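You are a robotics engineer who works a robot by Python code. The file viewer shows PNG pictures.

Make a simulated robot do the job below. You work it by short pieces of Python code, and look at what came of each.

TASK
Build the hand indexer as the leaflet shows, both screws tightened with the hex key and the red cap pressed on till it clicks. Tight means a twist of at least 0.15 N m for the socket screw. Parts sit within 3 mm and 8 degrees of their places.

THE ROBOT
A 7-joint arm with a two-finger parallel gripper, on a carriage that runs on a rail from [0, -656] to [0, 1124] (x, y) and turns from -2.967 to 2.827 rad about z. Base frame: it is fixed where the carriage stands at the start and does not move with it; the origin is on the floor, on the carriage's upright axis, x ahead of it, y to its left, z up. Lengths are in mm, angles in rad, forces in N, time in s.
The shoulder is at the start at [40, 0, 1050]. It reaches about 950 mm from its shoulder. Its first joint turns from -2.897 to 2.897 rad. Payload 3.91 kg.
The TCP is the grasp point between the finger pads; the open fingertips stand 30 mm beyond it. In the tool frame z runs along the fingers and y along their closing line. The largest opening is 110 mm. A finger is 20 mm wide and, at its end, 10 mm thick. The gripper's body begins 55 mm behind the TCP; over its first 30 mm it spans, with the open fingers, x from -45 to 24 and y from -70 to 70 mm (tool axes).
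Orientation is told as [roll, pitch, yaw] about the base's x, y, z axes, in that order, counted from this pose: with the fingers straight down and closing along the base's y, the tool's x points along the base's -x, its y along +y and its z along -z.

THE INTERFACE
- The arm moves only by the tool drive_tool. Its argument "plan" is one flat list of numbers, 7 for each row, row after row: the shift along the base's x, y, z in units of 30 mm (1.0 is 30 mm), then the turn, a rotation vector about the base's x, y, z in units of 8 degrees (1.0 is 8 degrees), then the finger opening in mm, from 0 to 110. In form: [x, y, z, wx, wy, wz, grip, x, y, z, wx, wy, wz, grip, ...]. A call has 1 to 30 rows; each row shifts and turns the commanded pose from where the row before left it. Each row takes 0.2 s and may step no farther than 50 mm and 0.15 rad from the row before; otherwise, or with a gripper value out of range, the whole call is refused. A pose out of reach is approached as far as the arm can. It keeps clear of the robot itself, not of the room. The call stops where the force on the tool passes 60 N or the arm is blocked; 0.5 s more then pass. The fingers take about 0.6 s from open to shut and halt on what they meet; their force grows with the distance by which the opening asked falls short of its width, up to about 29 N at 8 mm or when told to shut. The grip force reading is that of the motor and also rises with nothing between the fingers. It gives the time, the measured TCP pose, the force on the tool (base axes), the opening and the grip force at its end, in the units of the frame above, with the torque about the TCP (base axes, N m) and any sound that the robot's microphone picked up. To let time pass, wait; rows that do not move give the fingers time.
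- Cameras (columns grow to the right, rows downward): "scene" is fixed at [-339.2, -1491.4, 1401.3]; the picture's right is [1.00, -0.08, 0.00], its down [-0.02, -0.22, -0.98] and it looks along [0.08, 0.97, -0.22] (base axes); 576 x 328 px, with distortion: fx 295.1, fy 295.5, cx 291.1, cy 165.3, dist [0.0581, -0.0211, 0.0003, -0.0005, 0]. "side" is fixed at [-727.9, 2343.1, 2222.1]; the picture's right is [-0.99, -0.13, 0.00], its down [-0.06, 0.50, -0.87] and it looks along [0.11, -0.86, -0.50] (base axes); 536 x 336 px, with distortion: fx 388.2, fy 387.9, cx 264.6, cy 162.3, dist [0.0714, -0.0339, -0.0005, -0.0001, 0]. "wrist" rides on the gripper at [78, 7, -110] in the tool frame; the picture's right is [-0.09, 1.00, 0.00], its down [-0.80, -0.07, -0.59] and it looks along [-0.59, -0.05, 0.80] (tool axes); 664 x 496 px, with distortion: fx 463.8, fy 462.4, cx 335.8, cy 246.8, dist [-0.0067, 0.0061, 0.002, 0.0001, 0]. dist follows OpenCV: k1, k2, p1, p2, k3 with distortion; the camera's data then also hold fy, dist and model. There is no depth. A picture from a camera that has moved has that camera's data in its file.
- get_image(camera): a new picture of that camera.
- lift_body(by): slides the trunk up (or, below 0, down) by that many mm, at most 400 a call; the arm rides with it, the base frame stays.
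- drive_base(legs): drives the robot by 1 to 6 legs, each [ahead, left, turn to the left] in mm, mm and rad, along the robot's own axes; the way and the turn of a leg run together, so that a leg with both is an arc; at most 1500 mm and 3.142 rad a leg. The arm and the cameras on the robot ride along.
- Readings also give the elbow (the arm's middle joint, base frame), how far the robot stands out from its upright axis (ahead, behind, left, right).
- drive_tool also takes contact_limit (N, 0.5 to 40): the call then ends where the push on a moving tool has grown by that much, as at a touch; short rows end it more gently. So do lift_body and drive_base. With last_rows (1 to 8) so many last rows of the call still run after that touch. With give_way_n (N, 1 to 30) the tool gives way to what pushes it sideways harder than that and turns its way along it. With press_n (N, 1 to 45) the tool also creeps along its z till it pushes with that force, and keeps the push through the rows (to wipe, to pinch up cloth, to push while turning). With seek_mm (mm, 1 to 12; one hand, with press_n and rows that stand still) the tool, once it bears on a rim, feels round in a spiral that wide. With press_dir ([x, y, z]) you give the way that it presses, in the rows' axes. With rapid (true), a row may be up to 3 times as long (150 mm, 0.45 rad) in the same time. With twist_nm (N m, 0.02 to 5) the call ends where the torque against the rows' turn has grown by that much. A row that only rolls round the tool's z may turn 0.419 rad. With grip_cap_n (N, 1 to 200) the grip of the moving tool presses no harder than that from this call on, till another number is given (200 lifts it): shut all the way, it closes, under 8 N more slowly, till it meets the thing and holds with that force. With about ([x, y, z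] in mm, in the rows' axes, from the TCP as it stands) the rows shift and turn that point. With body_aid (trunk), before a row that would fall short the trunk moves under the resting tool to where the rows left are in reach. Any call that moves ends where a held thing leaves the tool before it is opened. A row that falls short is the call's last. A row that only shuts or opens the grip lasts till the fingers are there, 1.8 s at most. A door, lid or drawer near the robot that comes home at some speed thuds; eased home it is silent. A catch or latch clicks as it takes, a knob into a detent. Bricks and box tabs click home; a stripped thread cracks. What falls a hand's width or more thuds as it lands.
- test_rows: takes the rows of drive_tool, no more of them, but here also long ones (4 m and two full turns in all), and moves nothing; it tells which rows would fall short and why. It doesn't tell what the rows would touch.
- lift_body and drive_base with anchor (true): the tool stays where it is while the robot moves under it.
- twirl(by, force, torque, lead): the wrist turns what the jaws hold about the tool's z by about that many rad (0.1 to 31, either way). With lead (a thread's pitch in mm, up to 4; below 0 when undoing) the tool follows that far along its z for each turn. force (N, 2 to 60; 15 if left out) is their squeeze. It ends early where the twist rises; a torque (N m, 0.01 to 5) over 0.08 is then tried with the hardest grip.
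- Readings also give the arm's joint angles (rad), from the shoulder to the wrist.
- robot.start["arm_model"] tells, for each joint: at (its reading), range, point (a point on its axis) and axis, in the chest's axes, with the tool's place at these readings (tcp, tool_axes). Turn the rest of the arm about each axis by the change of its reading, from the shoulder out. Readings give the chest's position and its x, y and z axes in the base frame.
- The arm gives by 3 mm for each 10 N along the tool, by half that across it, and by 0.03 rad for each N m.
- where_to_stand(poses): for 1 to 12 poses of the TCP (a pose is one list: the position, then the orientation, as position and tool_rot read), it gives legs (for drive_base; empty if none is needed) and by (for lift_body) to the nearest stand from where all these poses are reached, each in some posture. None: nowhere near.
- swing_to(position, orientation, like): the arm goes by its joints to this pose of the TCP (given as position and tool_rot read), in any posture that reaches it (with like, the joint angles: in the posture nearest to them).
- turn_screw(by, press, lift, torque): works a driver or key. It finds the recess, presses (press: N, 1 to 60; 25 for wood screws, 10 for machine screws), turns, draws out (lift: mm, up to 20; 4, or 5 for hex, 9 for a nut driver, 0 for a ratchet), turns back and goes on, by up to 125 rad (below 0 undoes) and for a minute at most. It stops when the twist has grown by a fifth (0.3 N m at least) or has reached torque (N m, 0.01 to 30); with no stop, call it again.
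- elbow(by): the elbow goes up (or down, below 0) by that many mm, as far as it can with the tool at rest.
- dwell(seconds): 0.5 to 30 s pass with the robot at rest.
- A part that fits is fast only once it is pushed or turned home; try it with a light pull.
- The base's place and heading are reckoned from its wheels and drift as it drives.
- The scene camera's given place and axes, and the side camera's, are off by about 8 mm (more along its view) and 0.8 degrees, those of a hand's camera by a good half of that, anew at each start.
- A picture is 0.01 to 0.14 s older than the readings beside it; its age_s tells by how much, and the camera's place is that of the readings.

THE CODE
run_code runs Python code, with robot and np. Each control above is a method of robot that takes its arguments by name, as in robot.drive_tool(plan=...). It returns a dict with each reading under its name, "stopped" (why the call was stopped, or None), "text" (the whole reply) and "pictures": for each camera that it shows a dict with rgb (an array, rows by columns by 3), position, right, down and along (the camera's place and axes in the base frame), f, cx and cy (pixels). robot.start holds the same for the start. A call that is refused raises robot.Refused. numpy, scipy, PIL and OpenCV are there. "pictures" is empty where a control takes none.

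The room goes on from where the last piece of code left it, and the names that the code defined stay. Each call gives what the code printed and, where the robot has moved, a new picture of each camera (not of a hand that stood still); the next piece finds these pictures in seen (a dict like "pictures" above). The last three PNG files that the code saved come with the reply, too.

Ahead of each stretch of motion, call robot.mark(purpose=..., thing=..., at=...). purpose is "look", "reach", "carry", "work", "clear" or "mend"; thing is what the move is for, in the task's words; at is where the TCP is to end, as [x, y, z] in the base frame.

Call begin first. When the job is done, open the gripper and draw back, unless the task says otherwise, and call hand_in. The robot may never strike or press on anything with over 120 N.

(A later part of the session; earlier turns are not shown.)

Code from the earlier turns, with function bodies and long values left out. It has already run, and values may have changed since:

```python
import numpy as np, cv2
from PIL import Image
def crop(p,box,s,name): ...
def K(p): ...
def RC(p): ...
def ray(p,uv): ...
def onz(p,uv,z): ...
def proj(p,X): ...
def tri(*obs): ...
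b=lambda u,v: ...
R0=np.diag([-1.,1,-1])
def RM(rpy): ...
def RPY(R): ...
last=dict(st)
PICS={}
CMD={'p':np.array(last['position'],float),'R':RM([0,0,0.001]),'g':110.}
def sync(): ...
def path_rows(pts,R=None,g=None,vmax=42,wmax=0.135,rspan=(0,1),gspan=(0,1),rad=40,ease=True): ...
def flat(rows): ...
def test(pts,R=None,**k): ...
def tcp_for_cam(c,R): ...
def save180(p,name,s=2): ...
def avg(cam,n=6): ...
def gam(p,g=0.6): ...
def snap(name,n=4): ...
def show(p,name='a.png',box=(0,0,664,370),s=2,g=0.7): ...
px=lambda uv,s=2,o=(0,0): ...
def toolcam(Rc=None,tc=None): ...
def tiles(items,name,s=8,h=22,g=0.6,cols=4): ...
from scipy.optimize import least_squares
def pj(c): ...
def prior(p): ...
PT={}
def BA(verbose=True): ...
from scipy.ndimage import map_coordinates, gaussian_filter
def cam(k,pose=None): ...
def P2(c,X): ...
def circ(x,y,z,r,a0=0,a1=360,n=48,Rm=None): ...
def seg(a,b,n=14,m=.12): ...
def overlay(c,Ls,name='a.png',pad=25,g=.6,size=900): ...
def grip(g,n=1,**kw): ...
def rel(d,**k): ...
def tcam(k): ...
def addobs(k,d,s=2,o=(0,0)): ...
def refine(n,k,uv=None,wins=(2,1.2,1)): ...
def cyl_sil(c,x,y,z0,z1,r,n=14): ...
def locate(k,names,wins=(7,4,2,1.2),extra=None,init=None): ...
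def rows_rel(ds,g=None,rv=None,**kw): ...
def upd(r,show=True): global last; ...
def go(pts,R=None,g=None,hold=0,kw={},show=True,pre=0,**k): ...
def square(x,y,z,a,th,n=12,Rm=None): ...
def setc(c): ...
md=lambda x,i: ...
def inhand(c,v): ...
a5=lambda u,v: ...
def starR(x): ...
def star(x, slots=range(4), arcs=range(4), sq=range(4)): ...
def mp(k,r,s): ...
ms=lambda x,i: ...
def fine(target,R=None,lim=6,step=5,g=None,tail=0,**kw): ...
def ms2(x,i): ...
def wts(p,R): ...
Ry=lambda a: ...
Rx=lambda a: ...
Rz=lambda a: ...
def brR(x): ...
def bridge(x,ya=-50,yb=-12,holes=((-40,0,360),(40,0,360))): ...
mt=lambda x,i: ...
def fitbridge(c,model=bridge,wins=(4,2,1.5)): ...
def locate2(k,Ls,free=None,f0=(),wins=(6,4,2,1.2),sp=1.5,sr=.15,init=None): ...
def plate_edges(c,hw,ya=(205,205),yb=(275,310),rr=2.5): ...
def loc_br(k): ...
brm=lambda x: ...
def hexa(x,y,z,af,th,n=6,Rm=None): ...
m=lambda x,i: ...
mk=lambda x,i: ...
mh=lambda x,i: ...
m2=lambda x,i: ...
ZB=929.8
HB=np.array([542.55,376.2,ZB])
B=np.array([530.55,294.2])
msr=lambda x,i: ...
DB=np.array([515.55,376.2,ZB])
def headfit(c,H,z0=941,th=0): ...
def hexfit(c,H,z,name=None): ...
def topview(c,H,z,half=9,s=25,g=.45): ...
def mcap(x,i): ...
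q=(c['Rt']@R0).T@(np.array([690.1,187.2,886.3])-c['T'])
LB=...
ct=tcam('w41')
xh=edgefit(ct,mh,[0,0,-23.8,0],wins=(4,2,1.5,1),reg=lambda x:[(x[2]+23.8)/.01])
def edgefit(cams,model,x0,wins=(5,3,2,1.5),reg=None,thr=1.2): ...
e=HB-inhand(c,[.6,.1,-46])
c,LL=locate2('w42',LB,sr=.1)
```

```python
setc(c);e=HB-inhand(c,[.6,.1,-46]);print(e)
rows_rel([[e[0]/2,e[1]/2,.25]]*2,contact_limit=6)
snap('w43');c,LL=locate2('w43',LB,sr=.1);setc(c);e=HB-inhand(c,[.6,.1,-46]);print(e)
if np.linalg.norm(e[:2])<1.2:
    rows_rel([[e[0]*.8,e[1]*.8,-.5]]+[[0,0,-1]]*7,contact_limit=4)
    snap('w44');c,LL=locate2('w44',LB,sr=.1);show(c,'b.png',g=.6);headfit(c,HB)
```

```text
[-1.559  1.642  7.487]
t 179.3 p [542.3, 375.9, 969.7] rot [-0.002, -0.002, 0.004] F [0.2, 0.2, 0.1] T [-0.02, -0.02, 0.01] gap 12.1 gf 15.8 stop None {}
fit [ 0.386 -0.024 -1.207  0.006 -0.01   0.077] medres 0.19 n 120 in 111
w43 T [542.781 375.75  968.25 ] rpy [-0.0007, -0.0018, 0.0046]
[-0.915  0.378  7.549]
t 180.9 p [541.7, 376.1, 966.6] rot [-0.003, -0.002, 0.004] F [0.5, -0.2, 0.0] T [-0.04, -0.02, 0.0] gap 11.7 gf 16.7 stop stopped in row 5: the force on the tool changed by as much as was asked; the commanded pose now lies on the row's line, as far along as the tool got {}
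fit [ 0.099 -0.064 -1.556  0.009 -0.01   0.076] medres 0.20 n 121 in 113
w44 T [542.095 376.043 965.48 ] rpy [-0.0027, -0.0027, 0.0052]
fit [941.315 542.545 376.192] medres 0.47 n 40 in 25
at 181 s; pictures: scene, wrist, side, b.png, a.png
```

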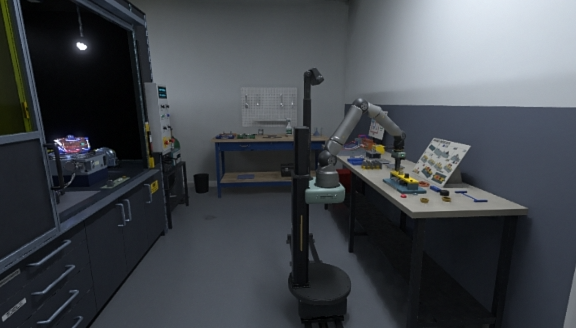

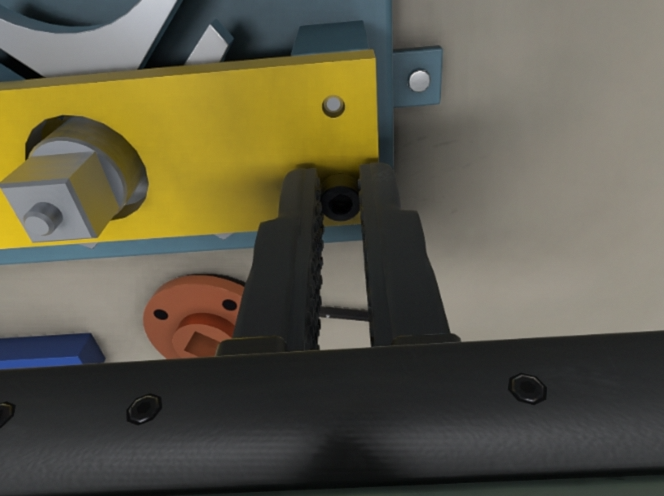

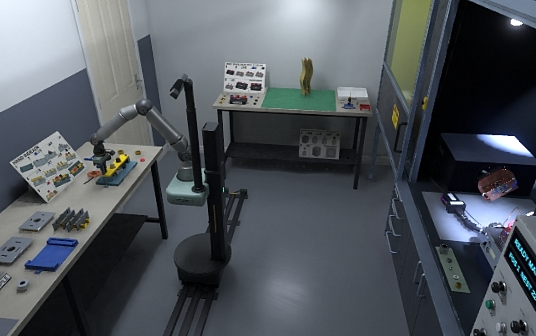

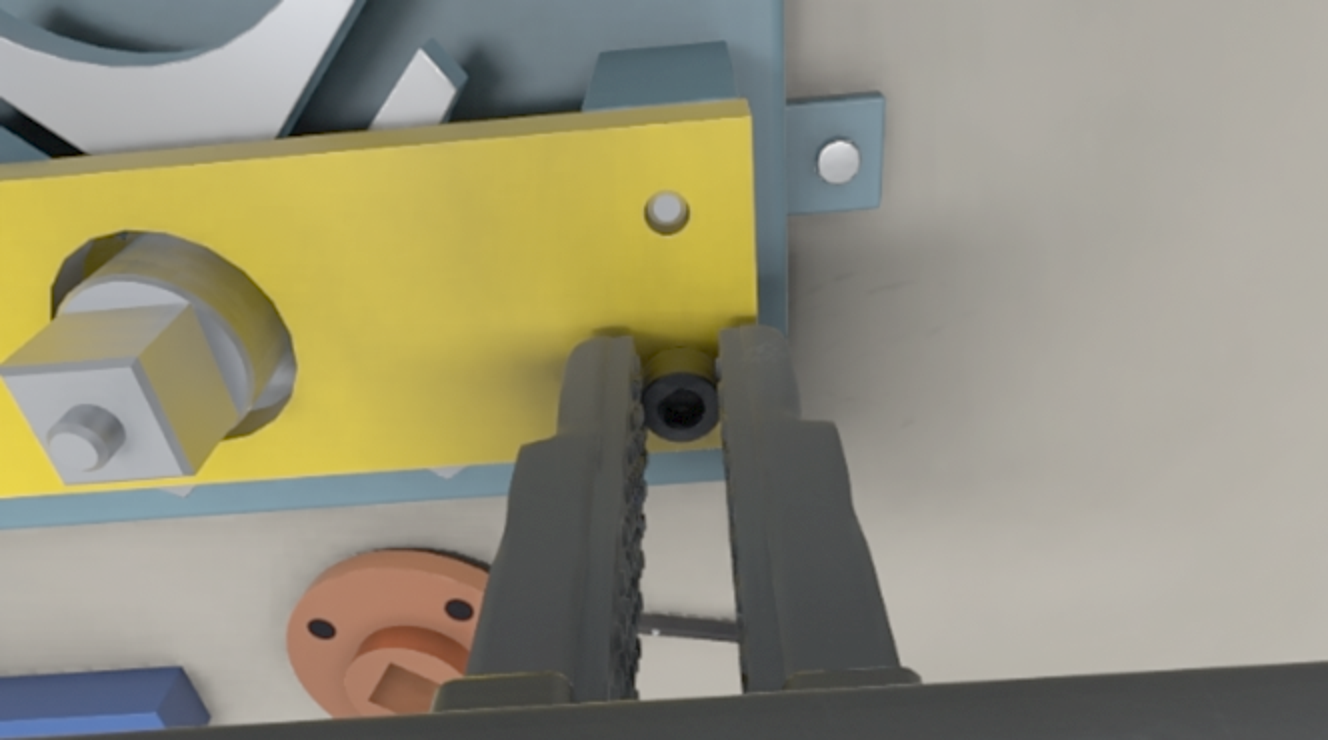

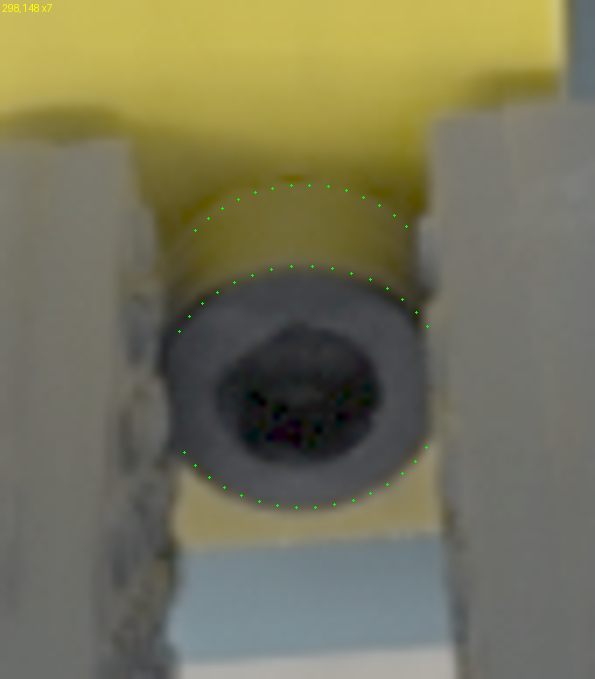

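```python
robot.mark(purpose='work',thing='second socket screw',at=[542.5,376.2,962])
r=upd(robot.twirl(by=25,force=11,lead=1.25));print(r['text'][:200],r['text'][-200:]);sync();CMD['g']=r['finger_gap']
snap('w45',8);c=cam('w45');show(c,'c.png',g=.6);print(last['joint angles'])
```

```text
t 232.6 p [542.3, 376.6, 961.9] rot [-0.003, -0.003, -3.02] F [0.0, 0.5, 0.1] T [-0.02, 0.02, 0.0] gap 20.5 gf 0.1 stop None {'mean force': [-0.19, -0.47, -0.29], 'fingers rolled': 24.993, 'strokes': 9}
time: 232.6
position: [542.3, 376.6, 961.9]
tool_rot: [-0.003, -0.003, -3.02]
force: [0.0, 0.5, 0.1]
mean force: [-0.19, -0.47, -0.29]
ft_torque: [-0.02, 0.02, 0.0]
finger_gap: 20.5
grasp_force: 0.1
j -0.005]
stands out: [645.0, 209.0, 1080.0, 1120.0]
chest position: [-0.1, 254.5, 1049.8]
chest axes: [[1.0, -0.0009, 0.0], [0.0009, 1.0, -0.0001], [0.0, 0.0001, 1.0]]
fingers rolled: 24.993
strokes: 9
[-0.838, 0.642, -0.822, 1.758, 0.557, 0.993, 2.817]
at 233 s; pictures: scene, wrist, side, c.png
```

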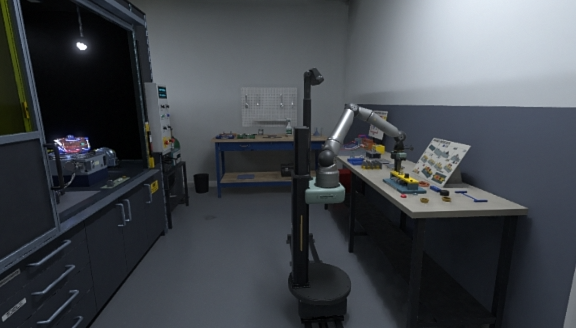

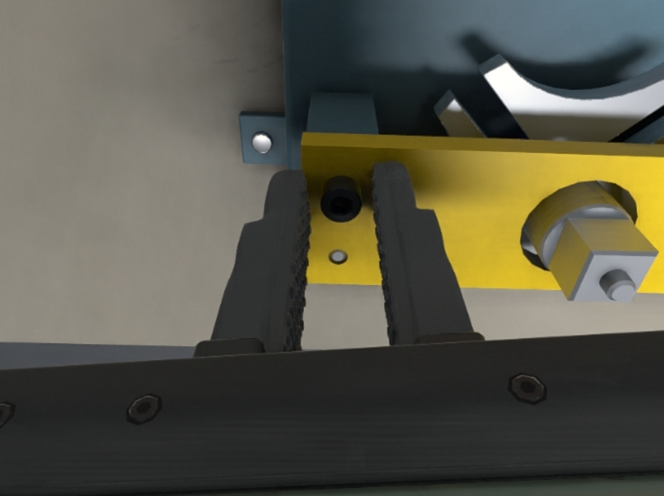

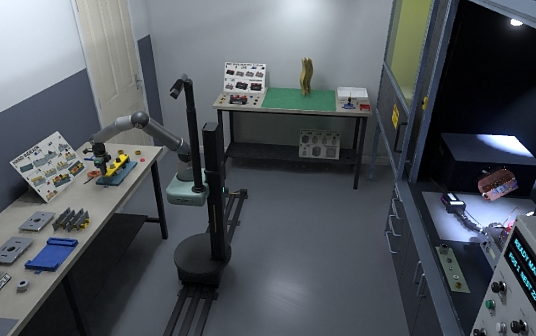

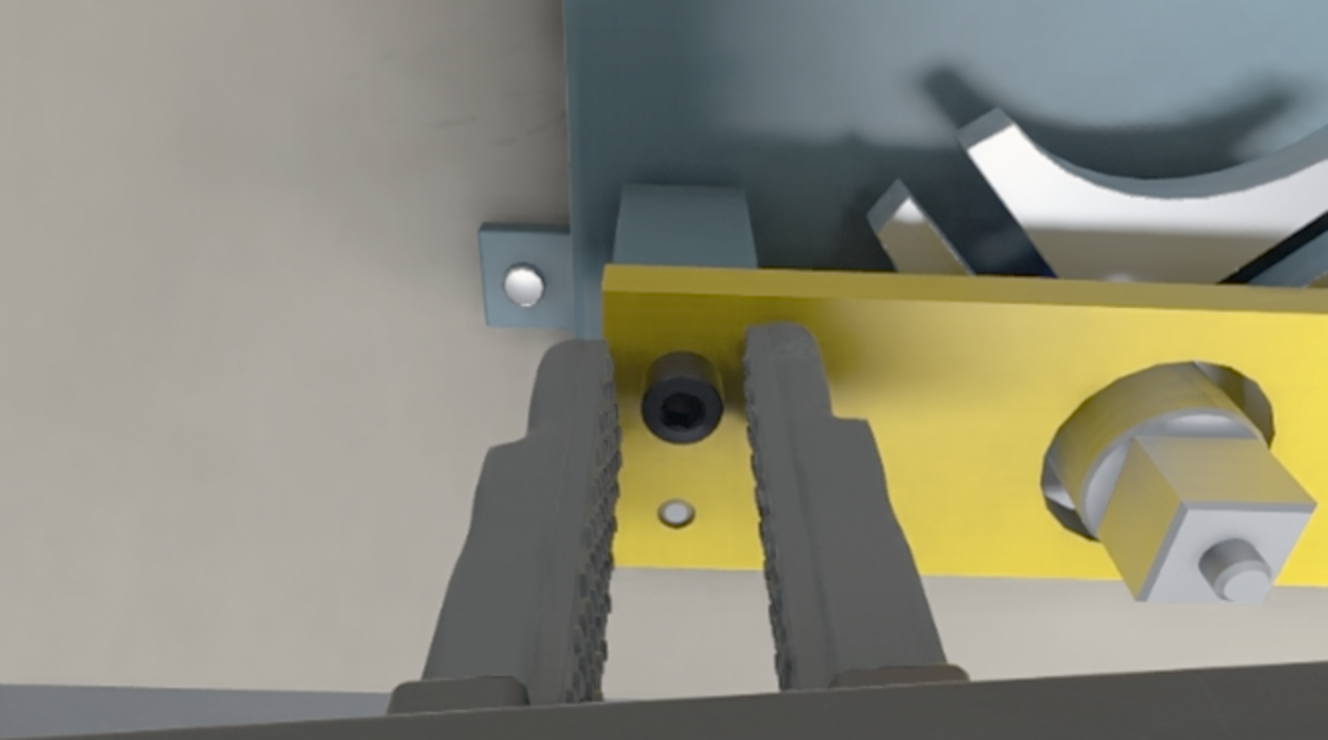

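```python
LB2=[seg([558.55,275,ZB],[558.55,385,ZB],40,0),seg([502.55,310,ZB],[502.55,335,ZB],15,0),seg([502.55,366,ZB],[502.55,384,ZB],10,0),seg([551,388.9,ZB],[557,388.9,ZB],8,0),circ(*B,ZB,19.2,-50,120,30),circ(*DB,3.3,n=20)]
c,LL=locate2('w45',LB2,sr=.1);x=headfit(c,HB,938);hexfit(c,x[1:],x[0]-.3)
Image.fromarray(topview(c,x[1:],x[0]+.15,s=32,g=.35)).save('c.png')
```

```text
fit [ 1.16  -0.274 -0.693  0.019  0.021  0.002] medres 0.16 n 115 in 115
w45 T [542.98  376.364 961.259] rpy [-0.0036, -0.0028, -3.0208]
fit [938.022 542.555 376.212] medres 0.37 n 45 in 35
hex corner deg 17 29.8
at 233 s; pictures: a.png, c.png
```

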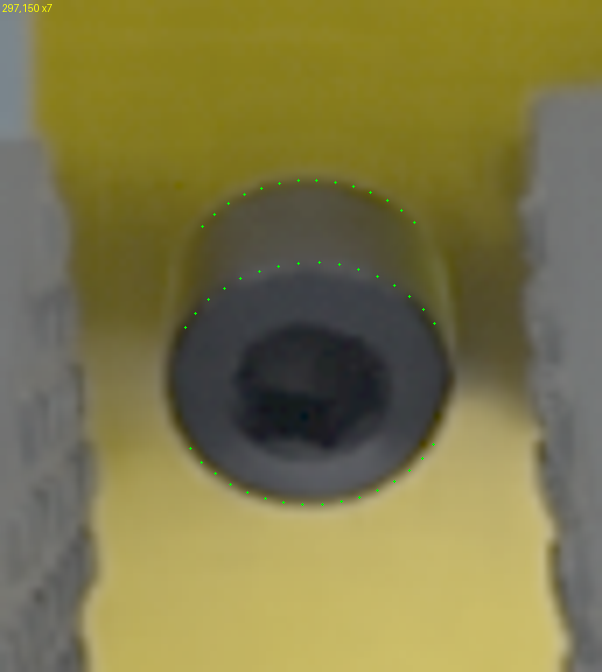

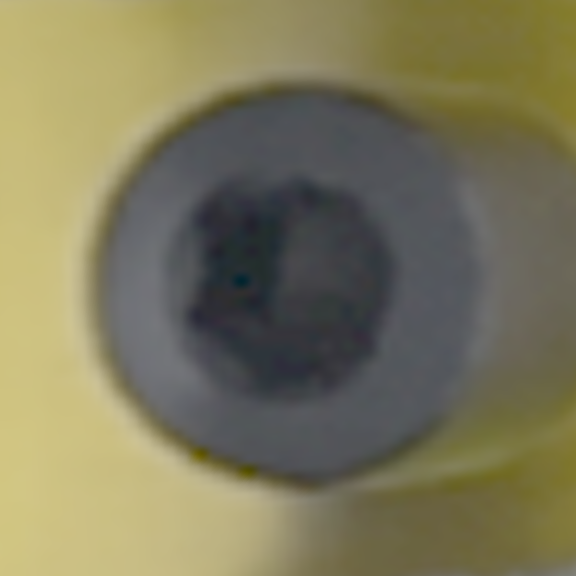

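```python
setc(c)
rows_rel([[-.05,0,0,0,0,.39]]*7)
grip(0,grip_cap_n=10)
snap('w46',8)
r=rows_rel([[0,0,-.02,0,0,-.1]]*26,twist_nm=.05)
snap('w47',8);V=[]
for k in('w46','w47'):
    c=cam(k)
    if abs(PICS[k]['rot'][2])<.6: c,LL=locate2(k,LB,sr=.1)
    x=headfit(c,HB,938);hexfit(c,x[1:],x[0]-.3);V.append(topview(c,x[1:],x[0]+.15,s=32,g=.35))
Image.fromarray(np.hstack(V)).save('c.png')
```

```text
t 234.5 p [540.7, 376.4, 962.2] rot [-0.001, -0.001, -0.292] F [0.5, -0.4, -0.4] T [0.02, 0.03, 0.0] gap 20.5 gf 0.1 stop None {}
t 235.5 p [540.7, 376.2, 962.2] rot [-0.001, -0.001, -0.29] F [0.2, -0.4, 0.5] T [-0.01, -0.01, 0.0] gap 12.8 gf 8.8 stop None {'mean force': [-0.29, -0.23, 0.1]}
t 237.4 p [541.2, 376.6, 962.3] rot [0.001, 0.003, -0.696] F [-0.4, 0.2, -1.0] T [0.01, -0.01, -0.01] gap 12.0 gf 9.7 stop stopped in row 5: the torque grew by the amount asked; the commanded pose is now the measured one {}
fit [ 0.068  0.089 -1.685  0.015 -0.006  0.112] medres 0.13 n 116 in 106
w46 T [540.545 376.51  960.677] rpy [0.0005, -0.0014, -0.2896]
fit [936.621 542.54  376.182] medres 0.38 n 42 in 26
hex corner deg 16 28.7
fit [938.001 542.533 376.182] medres 0.56 n 36 in 21
hex corner deg 44 22.9
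at 237 s; pictures: scene, wrist, side, a.png, c.png
```

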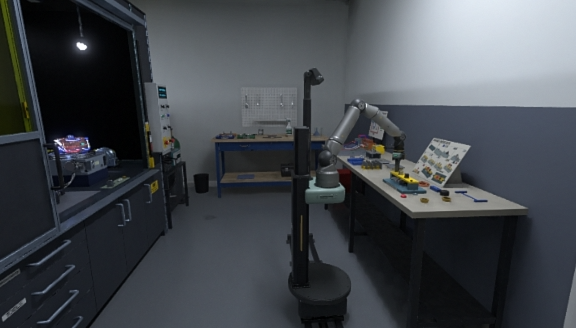

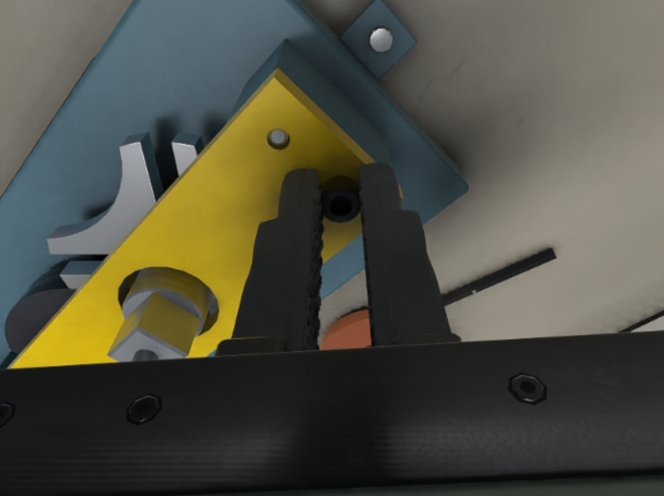

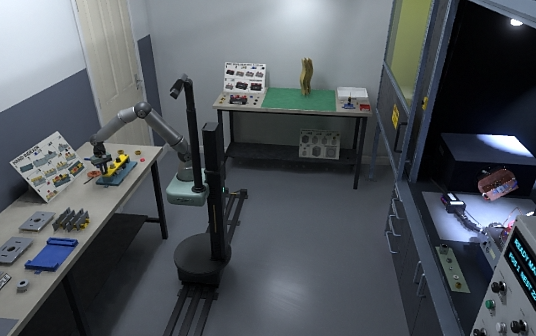

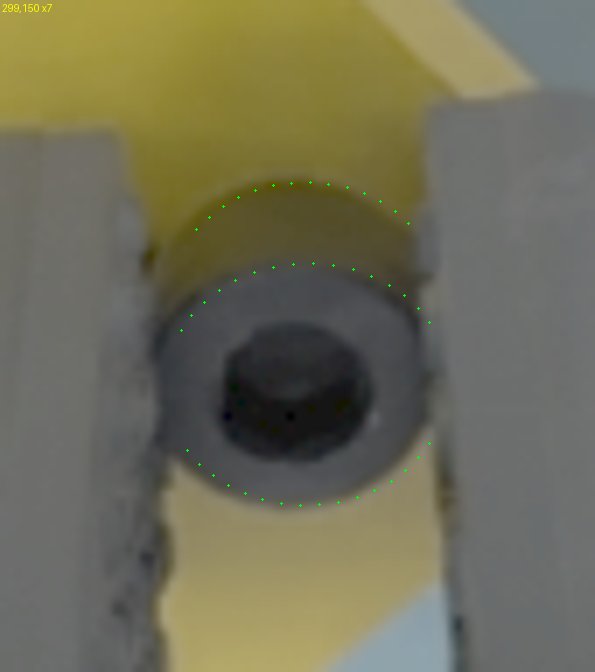

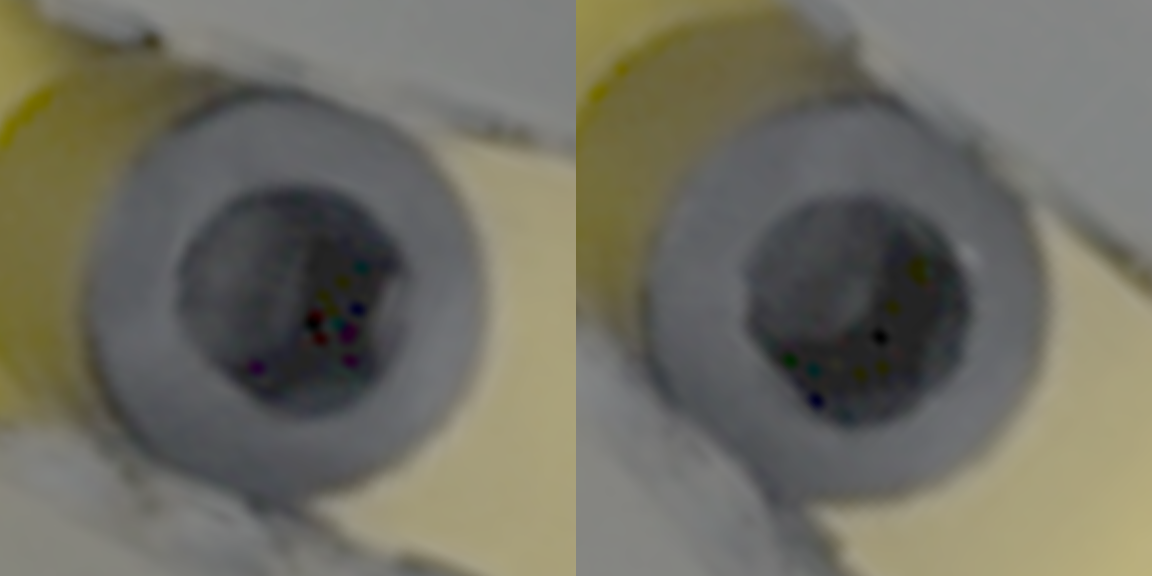

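```python
snap('w47',24);c,LL=locate2('w47',[LB[0],LB[2],circ(*B,ZB,19.2,20,200,30),LB[4]],sr=.1);x=headfit(c,HB,937)
V=[]
for k,z in(('w45',938.1),('w46',936.8),('w47',x[0]+.15)):
    t=topview(cam(k),HB,z,half=5,s=40,g=.5).astype(float).mean(2);lo,hi=np.percentile(t,[1,90]);V.append(np.clip((t-lo)/(hi-lo)*255,0,255).astype(np.uint8));hexfit(cam(k),HB,z-.5)
Image.fromarray(np.hstack(V)).save('c.png')
```

```text
fit [ 0.136  0.148 -1.154  0.017 -0.001  0.061] medres 0.08 n 105 in 99
w47 T [541.749 376.266 960.562] rpy [0.0012, 0.0033, -0.695]
fit [936.819 542.531 376.182] medres 0.44 n 39 in 23
hex corner deg 17 29.8
hex corner deg 15 29.2
hex corner deg 45 8.1
at 237 s; pictures: a.png, c.png
```

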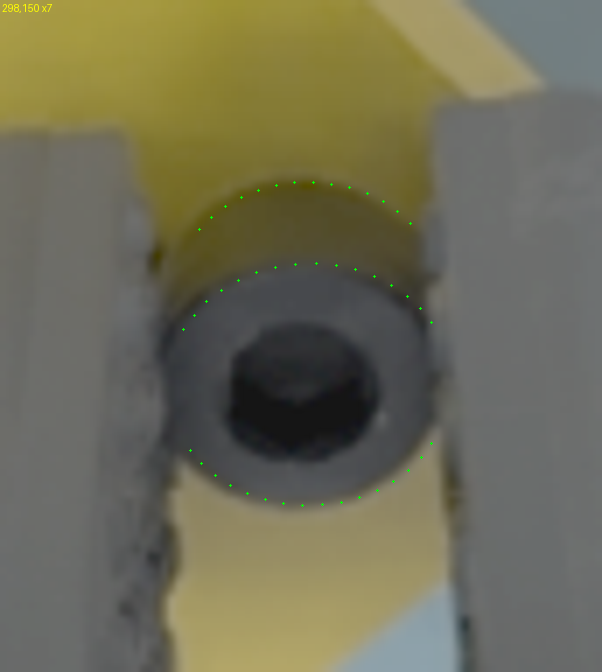

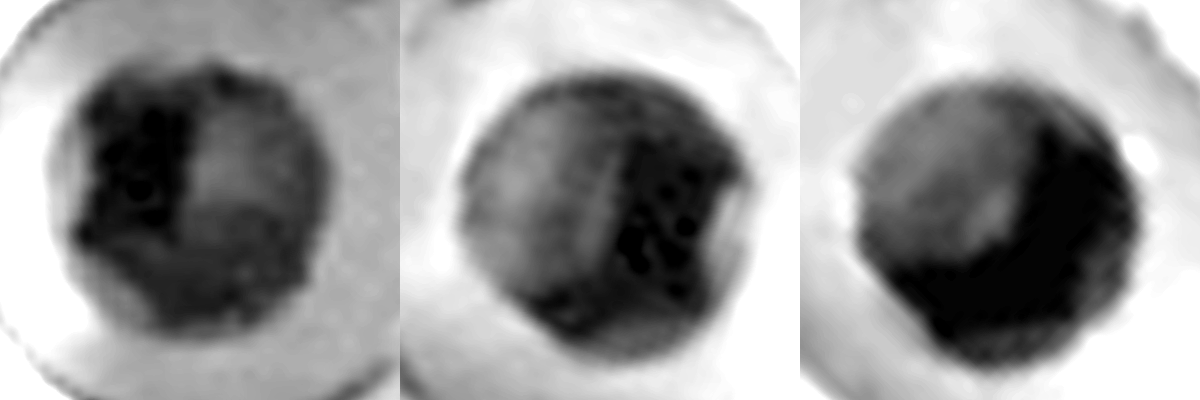

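```python
def dial(x,c,dots=range(4),rim=True):
    # centre of the disc's top, tilt, yaw, disc r, hub height, hub r, dot circle r, hole side
    R=starR(x);d=R.T@(x[:3]-c['position']);a=np.degrees(np.arctan2(d[1],d[0]));top=x[:3]+R@[0,0,x[7]]
    L=[circ(*(x[:3]+R@Rz(k*np.pi/2)@[x[9],0,0.2]),4.15,n=14,Rm=R) for k in dots]
    if rim: L.append(circ(*x[:3],x[6],a-80,a+80,30,Rm=R))
    return L+[circ(*top,x[8],n=40,Rm=R)]+square(*top,x[10],0,Rm=R)
cs=[cam(k) for k in('w4','w28','w29','w3')]
x0=np.array([675.3,285.7,870.7,.085,-.02,-.604,42,10,20,32,21])
xD=edgefit(cs,lambda x,i:dial(x,cs[i]),x0,wins=(3,2,1.5,1));overlay(cs[1],dial(xD,cs[1]),'a.png');overlay(cs[3],dial(xD,cs[3]),'b.png')
c47=cam('w47');c23=cam('w23');c21=cam('w21')
print('tip',onz(c47,(555,253.5),863),onz(c23,px((1065,639)),863),onz(c21,px((1034,578)),863),PT['kdot'])
```

```text
fit [675.285 285.94  870.222   0.09   -0.016  -0.608  41.58    9.452  20.068
  32.022  20.583] medres 0.13 n 687 in 663
tip [678.157 405.649 863.   ] [677.291 405.846 863.   ] [677.57  406.038 863.   ] [669.05  359.268 865.148]
at 237 s; pictures: a.png, b.png
```

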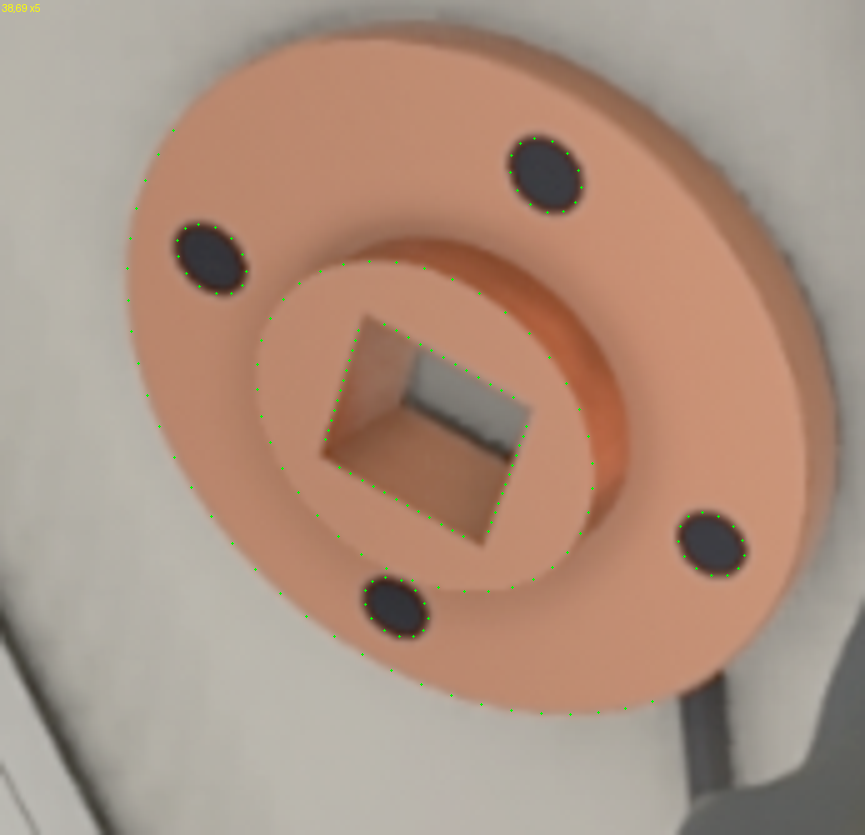

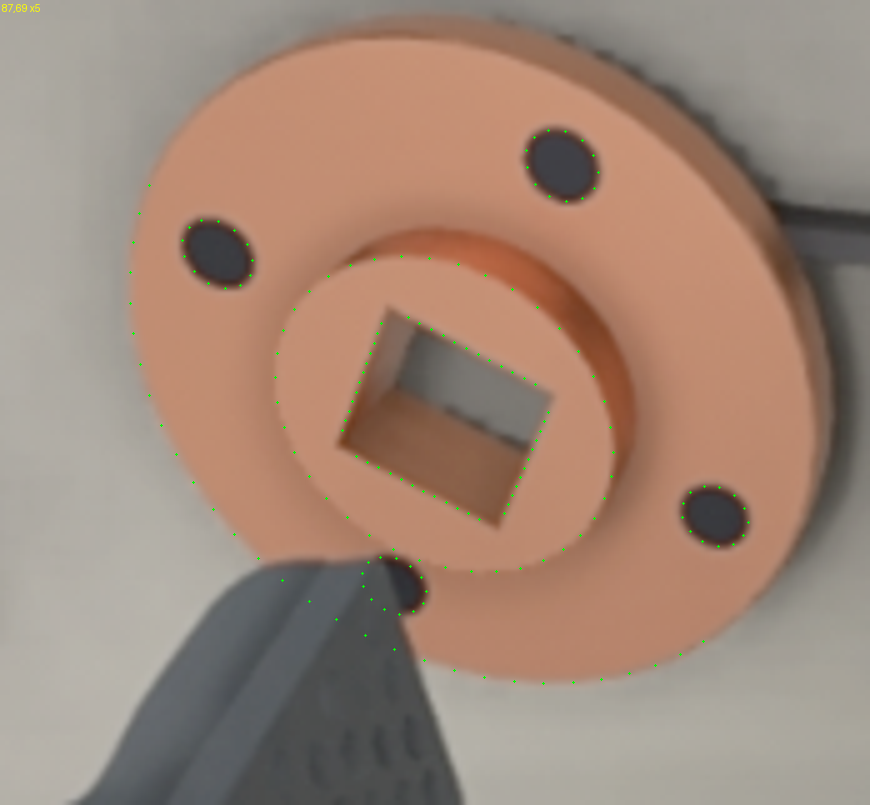

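```python
sync()
robot.mark(purpose='clear',thing='second socket screw',at=[542,376,990])
grip(26)
Rd=starR(xD);G=xD[:3]+Rd@[0,0,32]
robot.mark(purpose='reach',thing='orange dial lying on the hex key',at=list(G))
go([[541.5,376.5,1003],G+Rd@[0,0,95],G+Rd@[0,0,14]],Rd@R0,g=54,gspan=(.15,1),rspan=(.15,.8),rad=[20,40],vmax=34)
snap('w48');c=cam('w48');print(c['T'])
mD=lambda x,i:dial(x,c,(2,),False)
x0=xD.copy();xD2=edgefit(c,mD,x0,wins=(6,3,2,1),reg=lambda x:(x-x0)/[3,3,.7,.002,.002,.02,.01,.05,.03,.03,.03]);overlay(c,mD(xD2,0),'a.png',pad=60)
setc(c);G=xD2[:3]+Rd@[0,0,32]
if np.linalg.norm(xD2[:3]-xD[:3])<3:
    fine(G,lim=4);grip(0,grip_cap_n=200)
    robot.mark(purpose='carry',thing='orange dial, aside to free the hex key',at=[635,470,899])
    go([G+[0,0,55],[650,420,960],[635,470,950],[635,470,906]],Rz(xD[5])@R0,rspan=(.15,.7),rad=[25,25,22],vmax=34)
    rows_rel([[0,0,-2]]*6,contact_limit=4)
    snap('w49');show(cam('w49'),'b.png')
```

```text
t 238.2 p [541.2, 376.5, 962.3] rot [0.001, 0.003, -0.687] F [0.8, -0.2, 1.2] T [0.0, 0.01, -0.01] gap 25.9 gf 0.0 stop None {'mean force': [0.29, 0.15, 0.36]}
t 240.6 p [675.0, 279.9, 914.4] rot [0.083, 0.034, -0.602] F [-0.7, -0.2, 0.1] T [-0.01, 0.01, -0.01] gap 54.0 gf 0.1 stop None {}
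[674.656 279.683 914.511]
fit [674.243 285.288 870.389   0.09   -0.016  -0.603  41.58    9.448  20.033
  32.022  20.61 ] medres 0.13 n 91 in 84
t 241.6 p [673.3, 283.6, 904.0] rot [0.083, 0.034, -0.602] F [0.7, 0.4, -0.1] T [0.01, 0.01, 0.02] gap 54.0 gf 0.0 stop None {}
t 242.6 p [673.2, 283.1, 904.1] rot [0.083, 0.034, -0.602] F [0.0, -0.2, -0.2] T [0.01, -0.02, 0.02] gap 39.5 gf 29.3 stop None {'mean force': [-0.29, -0.13, 0.06]}
t 245.0 p [635.6, 470.9, 908.0] rot [-0.002, -0.001, -0.603] F [-0.4, -0.1, -3.3] T [0.01, 0.01, -0.02] gap 39.5 gf 29.2 stop None {}
t 246.8 p [635.7, 471.5, 899.6] rot [0.0, -0.001, -0.603] F [-0.2, -0.5, -2.9] T [-0.02, -0.03, 0.0] gap 39.5 gf 28.4 stop stopped in row 6: the force on the tool changed by as much as was asked; the commanded pose now lies on the row's line, as far along as the tool got {}
at 247 s; pictures: scene, wrist, side, a.png, b.png
```

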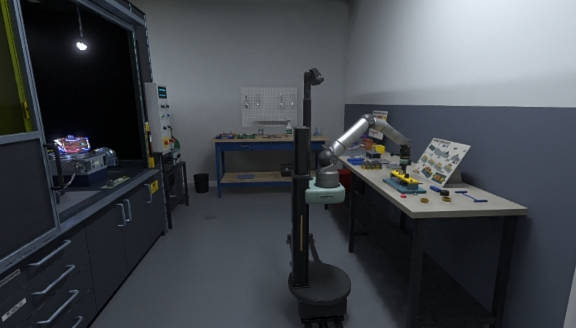

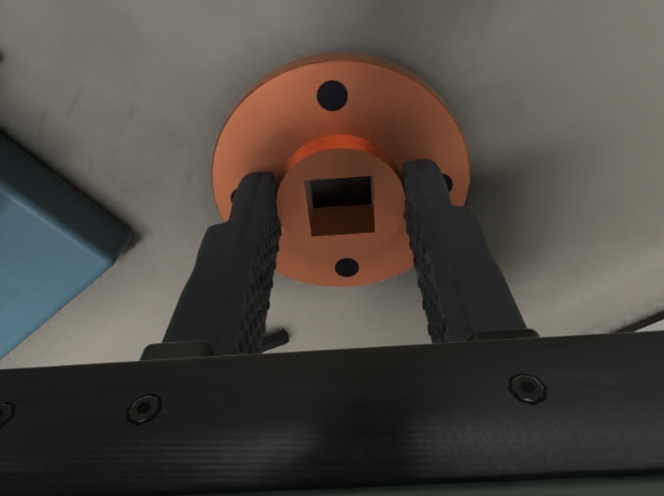

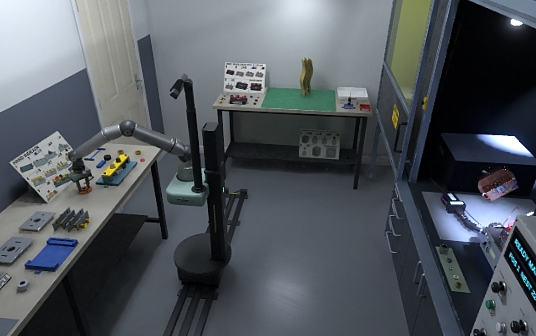

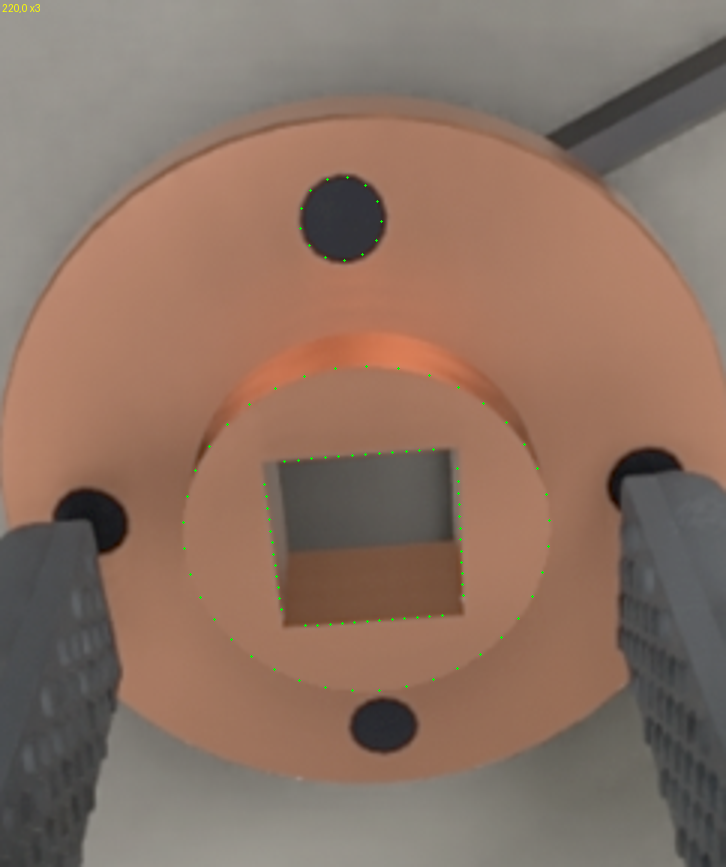

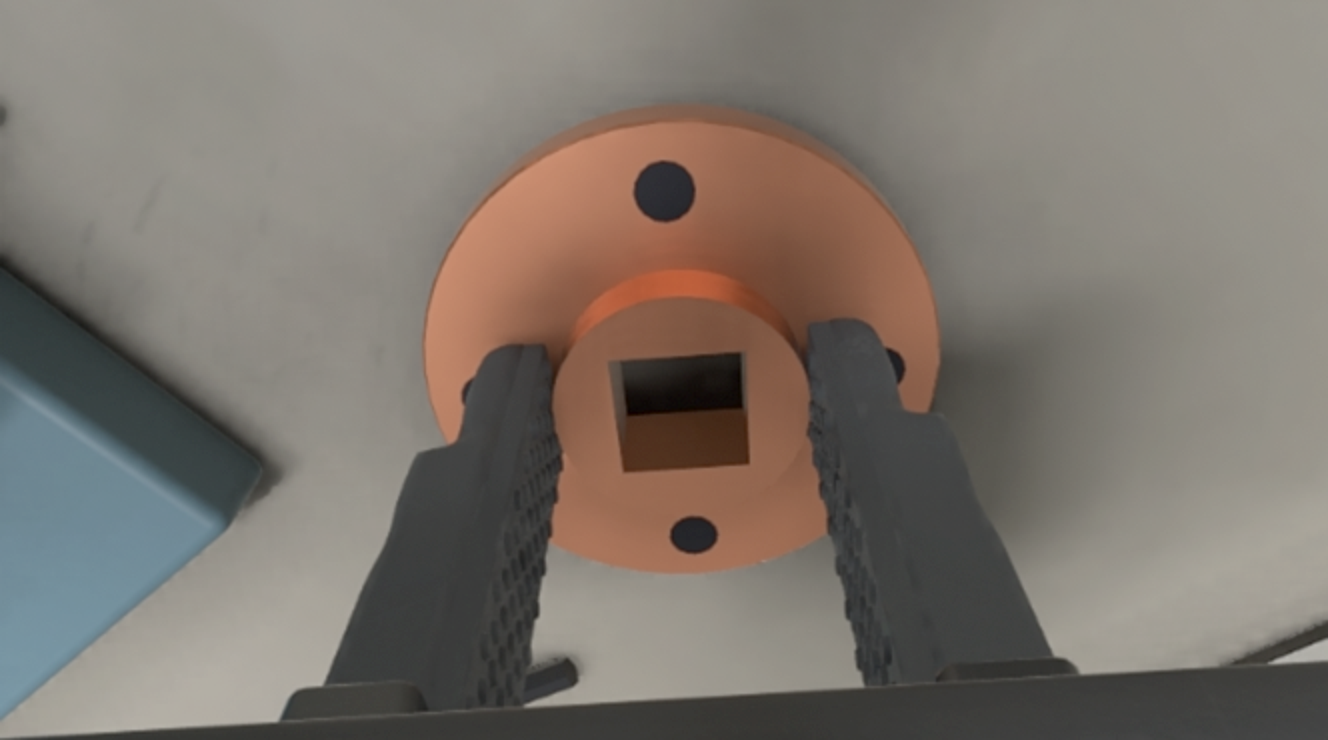

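```python
sync()
robot.mark(purpose='clear',thing='orange dial',at=[636,471,930])
grip(54)
KY=np.radians(79.6-180)
robot.mark(purpose='reach',thing='hex key',at=[670,362,890])
go([[635.7,471,950],[670,365,945]],Rz(KY)@Ry(.3)@R0,rspan=(.2,1),rad=25,vmax=30,wmax=.148)
snap('w50',8);c=cam('w50');print(c['T'],last['joint angles']);show(c,g=.6)
```

```text
t 247.3 p [635.9, 471.6, 899.8] rot [0.0, -0.003, -0.603] F [-0.6, 1.1, 0.3] T [-0.03, 0.03, -0.01] gap 54.4 gf 0.1 stop None {'mean force': [0.13, 0.34, -0.94]}
t 250.2 p [670.2, 366.1, 944.6] rot [0.002, 0.302, -1.753] F [-0.5, 0.6, -0.8] T [0.01, -0.04, -0.01] gap 54.4 gf 0.1 stop None {}
[669.546 365.821 944.334] [-0.272, 0.794, -0.311, 1.347, 0.606, 1.035, 1.494]
at 250 s; pictures: scene, wrist, side, a.png
```

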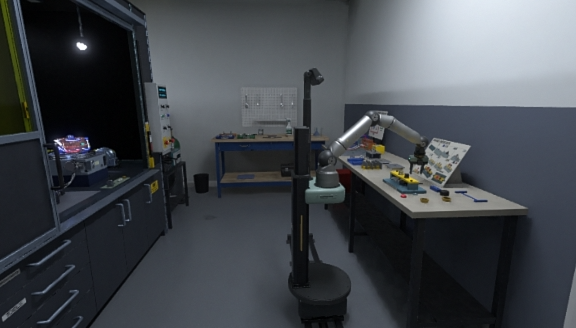

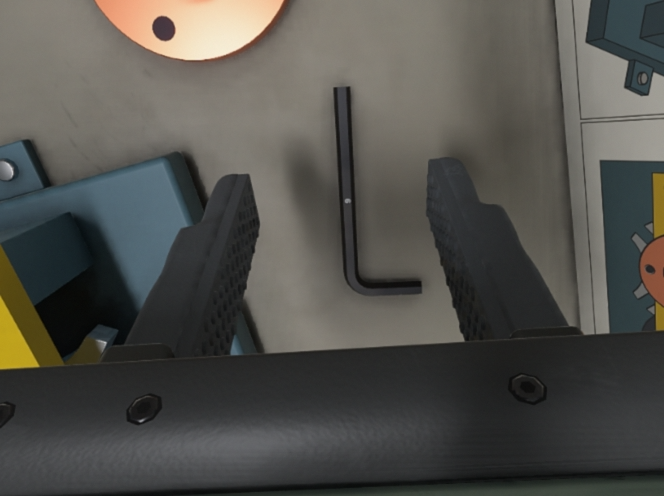

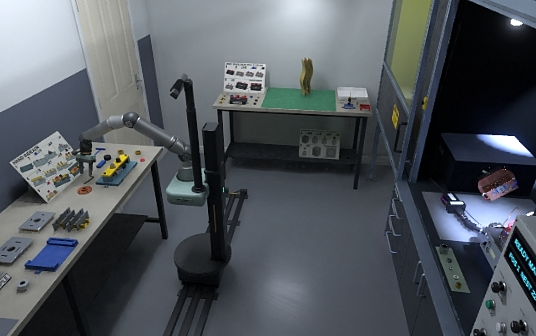

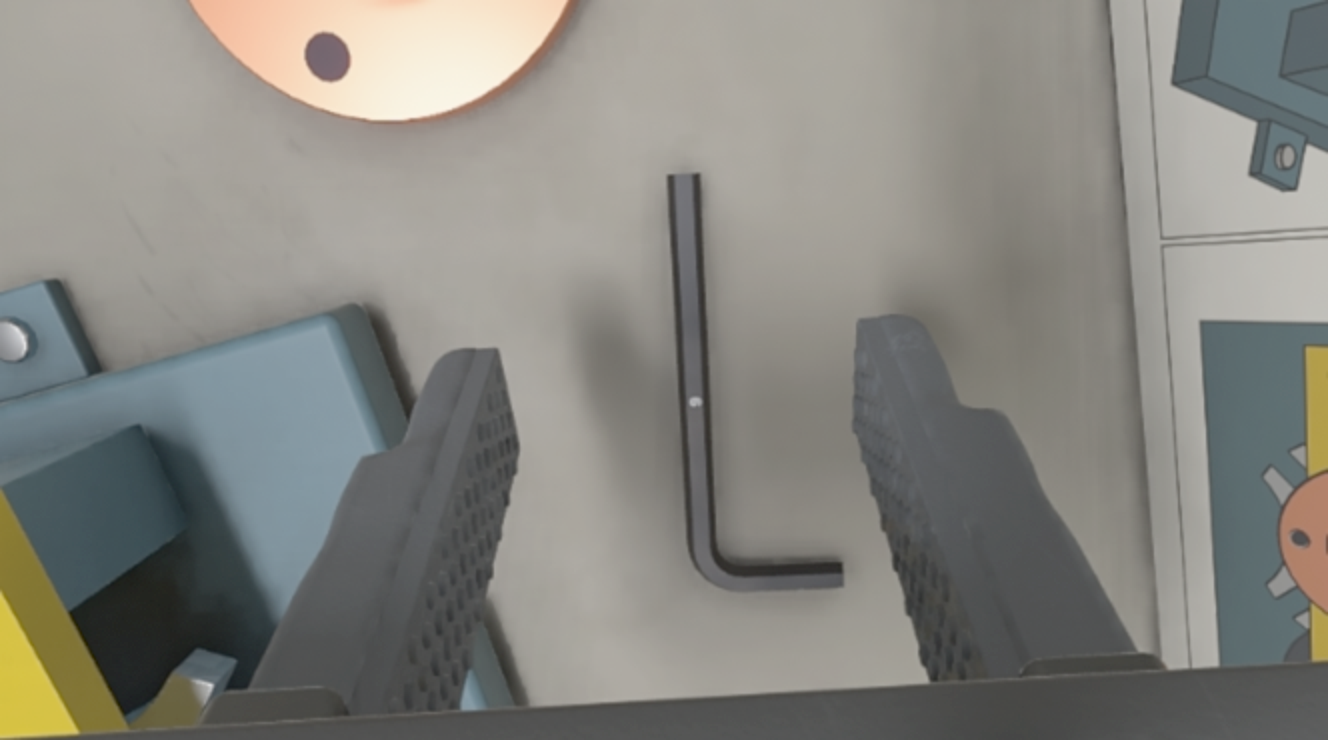

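```python
def keyflat(x,i=0):
    u=np.array([np.cos(x[2]),np.sin(x[2]),0]);v=np.array([u[1],-u[0],0]);t=np.array([x[0],x[1],863.])
    return [seg(t+s*v*x[3],t-u*80+s*v*x[3],40,.03) for s in(-1,1)]+[seg(t-v*2,t+v*2,6,0)]
xK=edgefit(c,keyflat,[677.6,405.8,np.radians(79.6),3.46],wins=(5,3,2,1));overlay(c,keyflat(xK),'b.png');print(np.degrees(xK[2]))
u=np.array([np.cos(xK[2]),np.sin(xK[2]),0]);vv=np.array([u[1],-u[0],0]);tipK=np.array([xK[0],xK[1],863.])
for uv,z in(((695,401),866),((843,563),863),((843,586),866)): q=onz(c,px(uv),z)-tipK;print(q@u,q@vv)
KY=xK[2]-np.pi;RK=Rz(KY)@Ry(np.pi/4)@R0
corner=tipK-u*52+[0,0,-3];GK=corner-RK@[-9.55,0,30];print(GK)
setc(c)
go([GK+[0,0,30],GK+[0,0,10]],RK,g=22,rspan=(0,.8),vmax=14)
snap('w51',8);c=cam('w51');print(c['T'],last['joint angles']);show(c,g=.6)
xK2=edgefit(c,keyflat,xK,wins=(7,3,2,1));overlay(c,keyflat(xK2),'c.png')
```

```text
fit [679.482 405.98    1.36    3.393] medres 0.12 n 86 in 86
77.90291416608957
-46.921795600881524 0.08761412782793544
-88.15225366243394 32.65002817240542
-92.64256656827332 32.21633790032681
[665.554 340.995 887.966]
t 251.9 p [667.5, 341.3, 899.6] rot [0.001, 0.786, -1.78] F [0.7, 0.0, -1.2] T [0.01, 0.0, 0.04] gap 22.2 gf 0.1 stop None {}
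[666.446 341.273 898.905] [0.077, 0.864, -0.023, 1.477, 1.019, 0.997, 1.014]
fit [679.322 406.335   1.356   3.472] medres 0.14 n 79 in 73
at 252 s; pictures: scene, wrist, side, b.png, a.png, c.png
```

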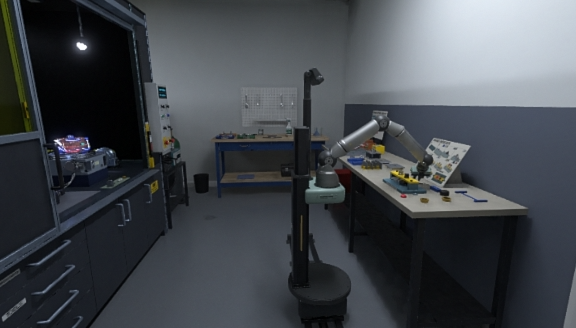

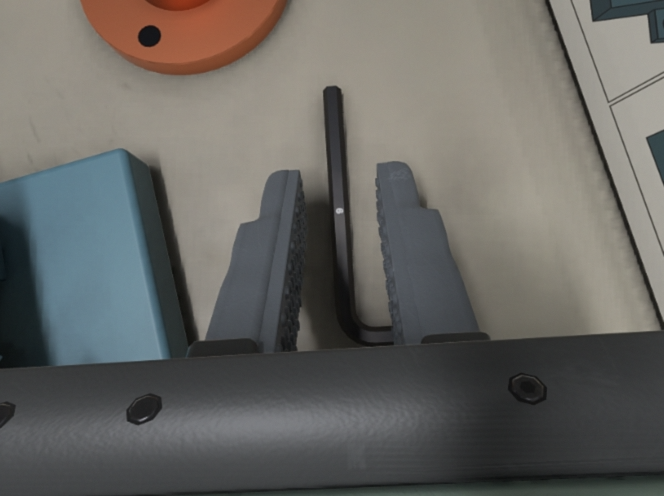

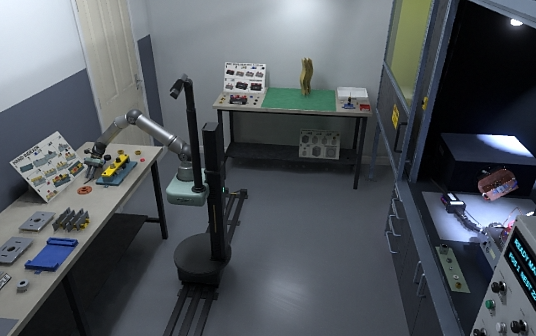

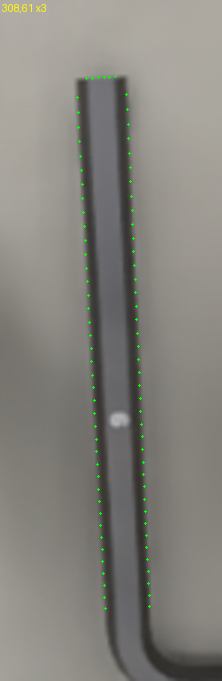

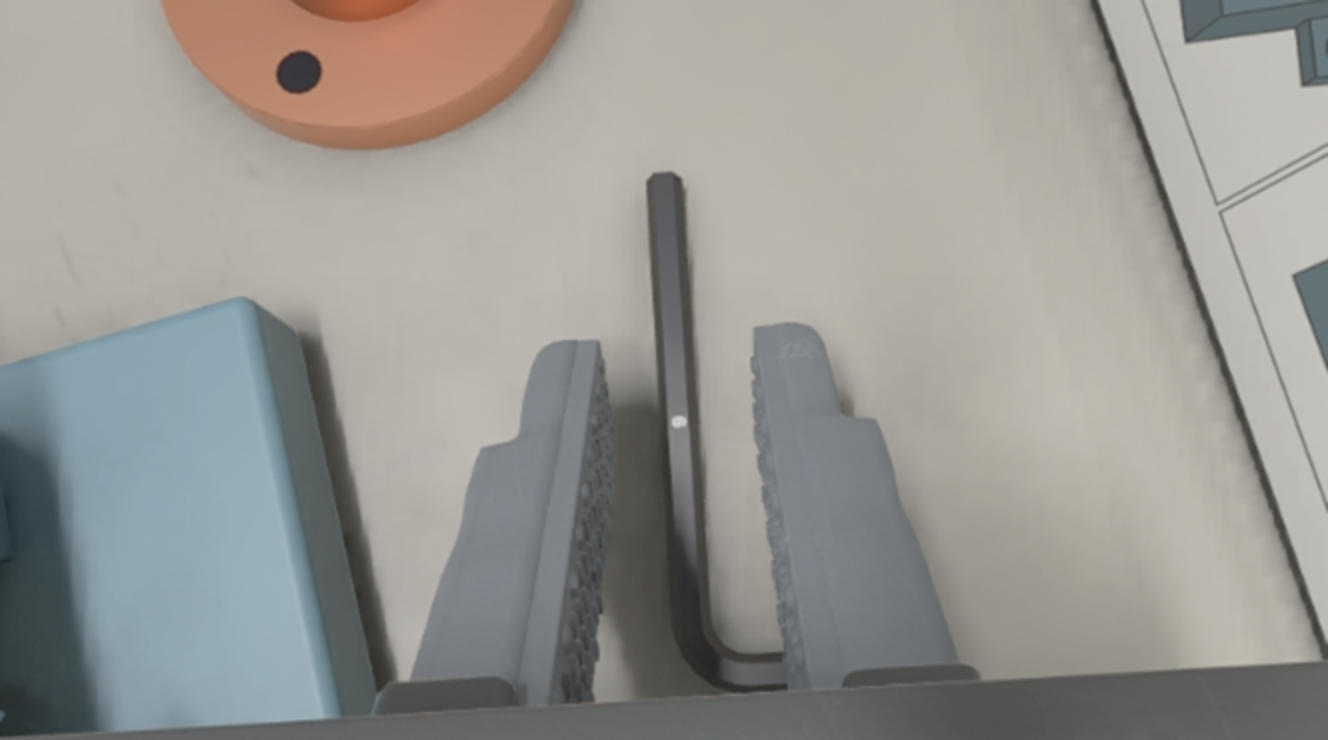

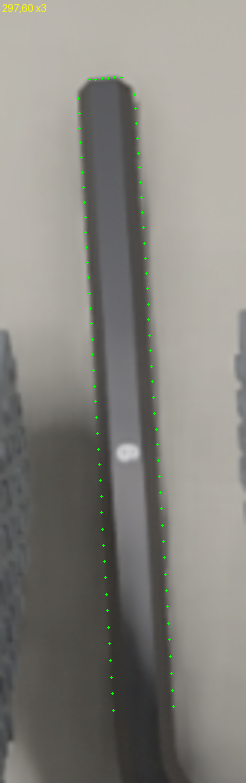

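```python
setc(c)
rows_rel([[-.4,0,-3.5]]*2+[[0,0,-1]]*9,contact_limit=2.5)
snap('w52',8);c=cam('w52');print(c['T']);show(c,g=.6)
xK2=edgefit(c,keyflat,xK,wins=(7,3,2,1))
u=np.array([np.cos(xK2[2]),np.sin(xK2[2]),0]);print(c['Rt'].T@(np.array([xK2[0],xK2[1],863])-53*u-c['T']),c['Rt'].T@u)
```

```text
t 253.8 p [665.3, 341.0, 888.4] rot [0.002, 0.785, -1.778] F [0.0, -0.2, 0.3] T [0.03, 0.01, 0.01] gap 22.4 gf 0.1 stop stopped in row 7: the force on the tool changed by as much as was asked; the commanded pose now lies on the row's line, as far along as the tool got {}
[664.952 341.078 887.638]
fit [678.567 407.373   1.381   3.435] medres 0.45 n 57 in 34
[-7.035  0.562 27.808] [ 0.707 -0.019  0.707]
at 254 s; pictures: scene, wrist, side, a.png
```

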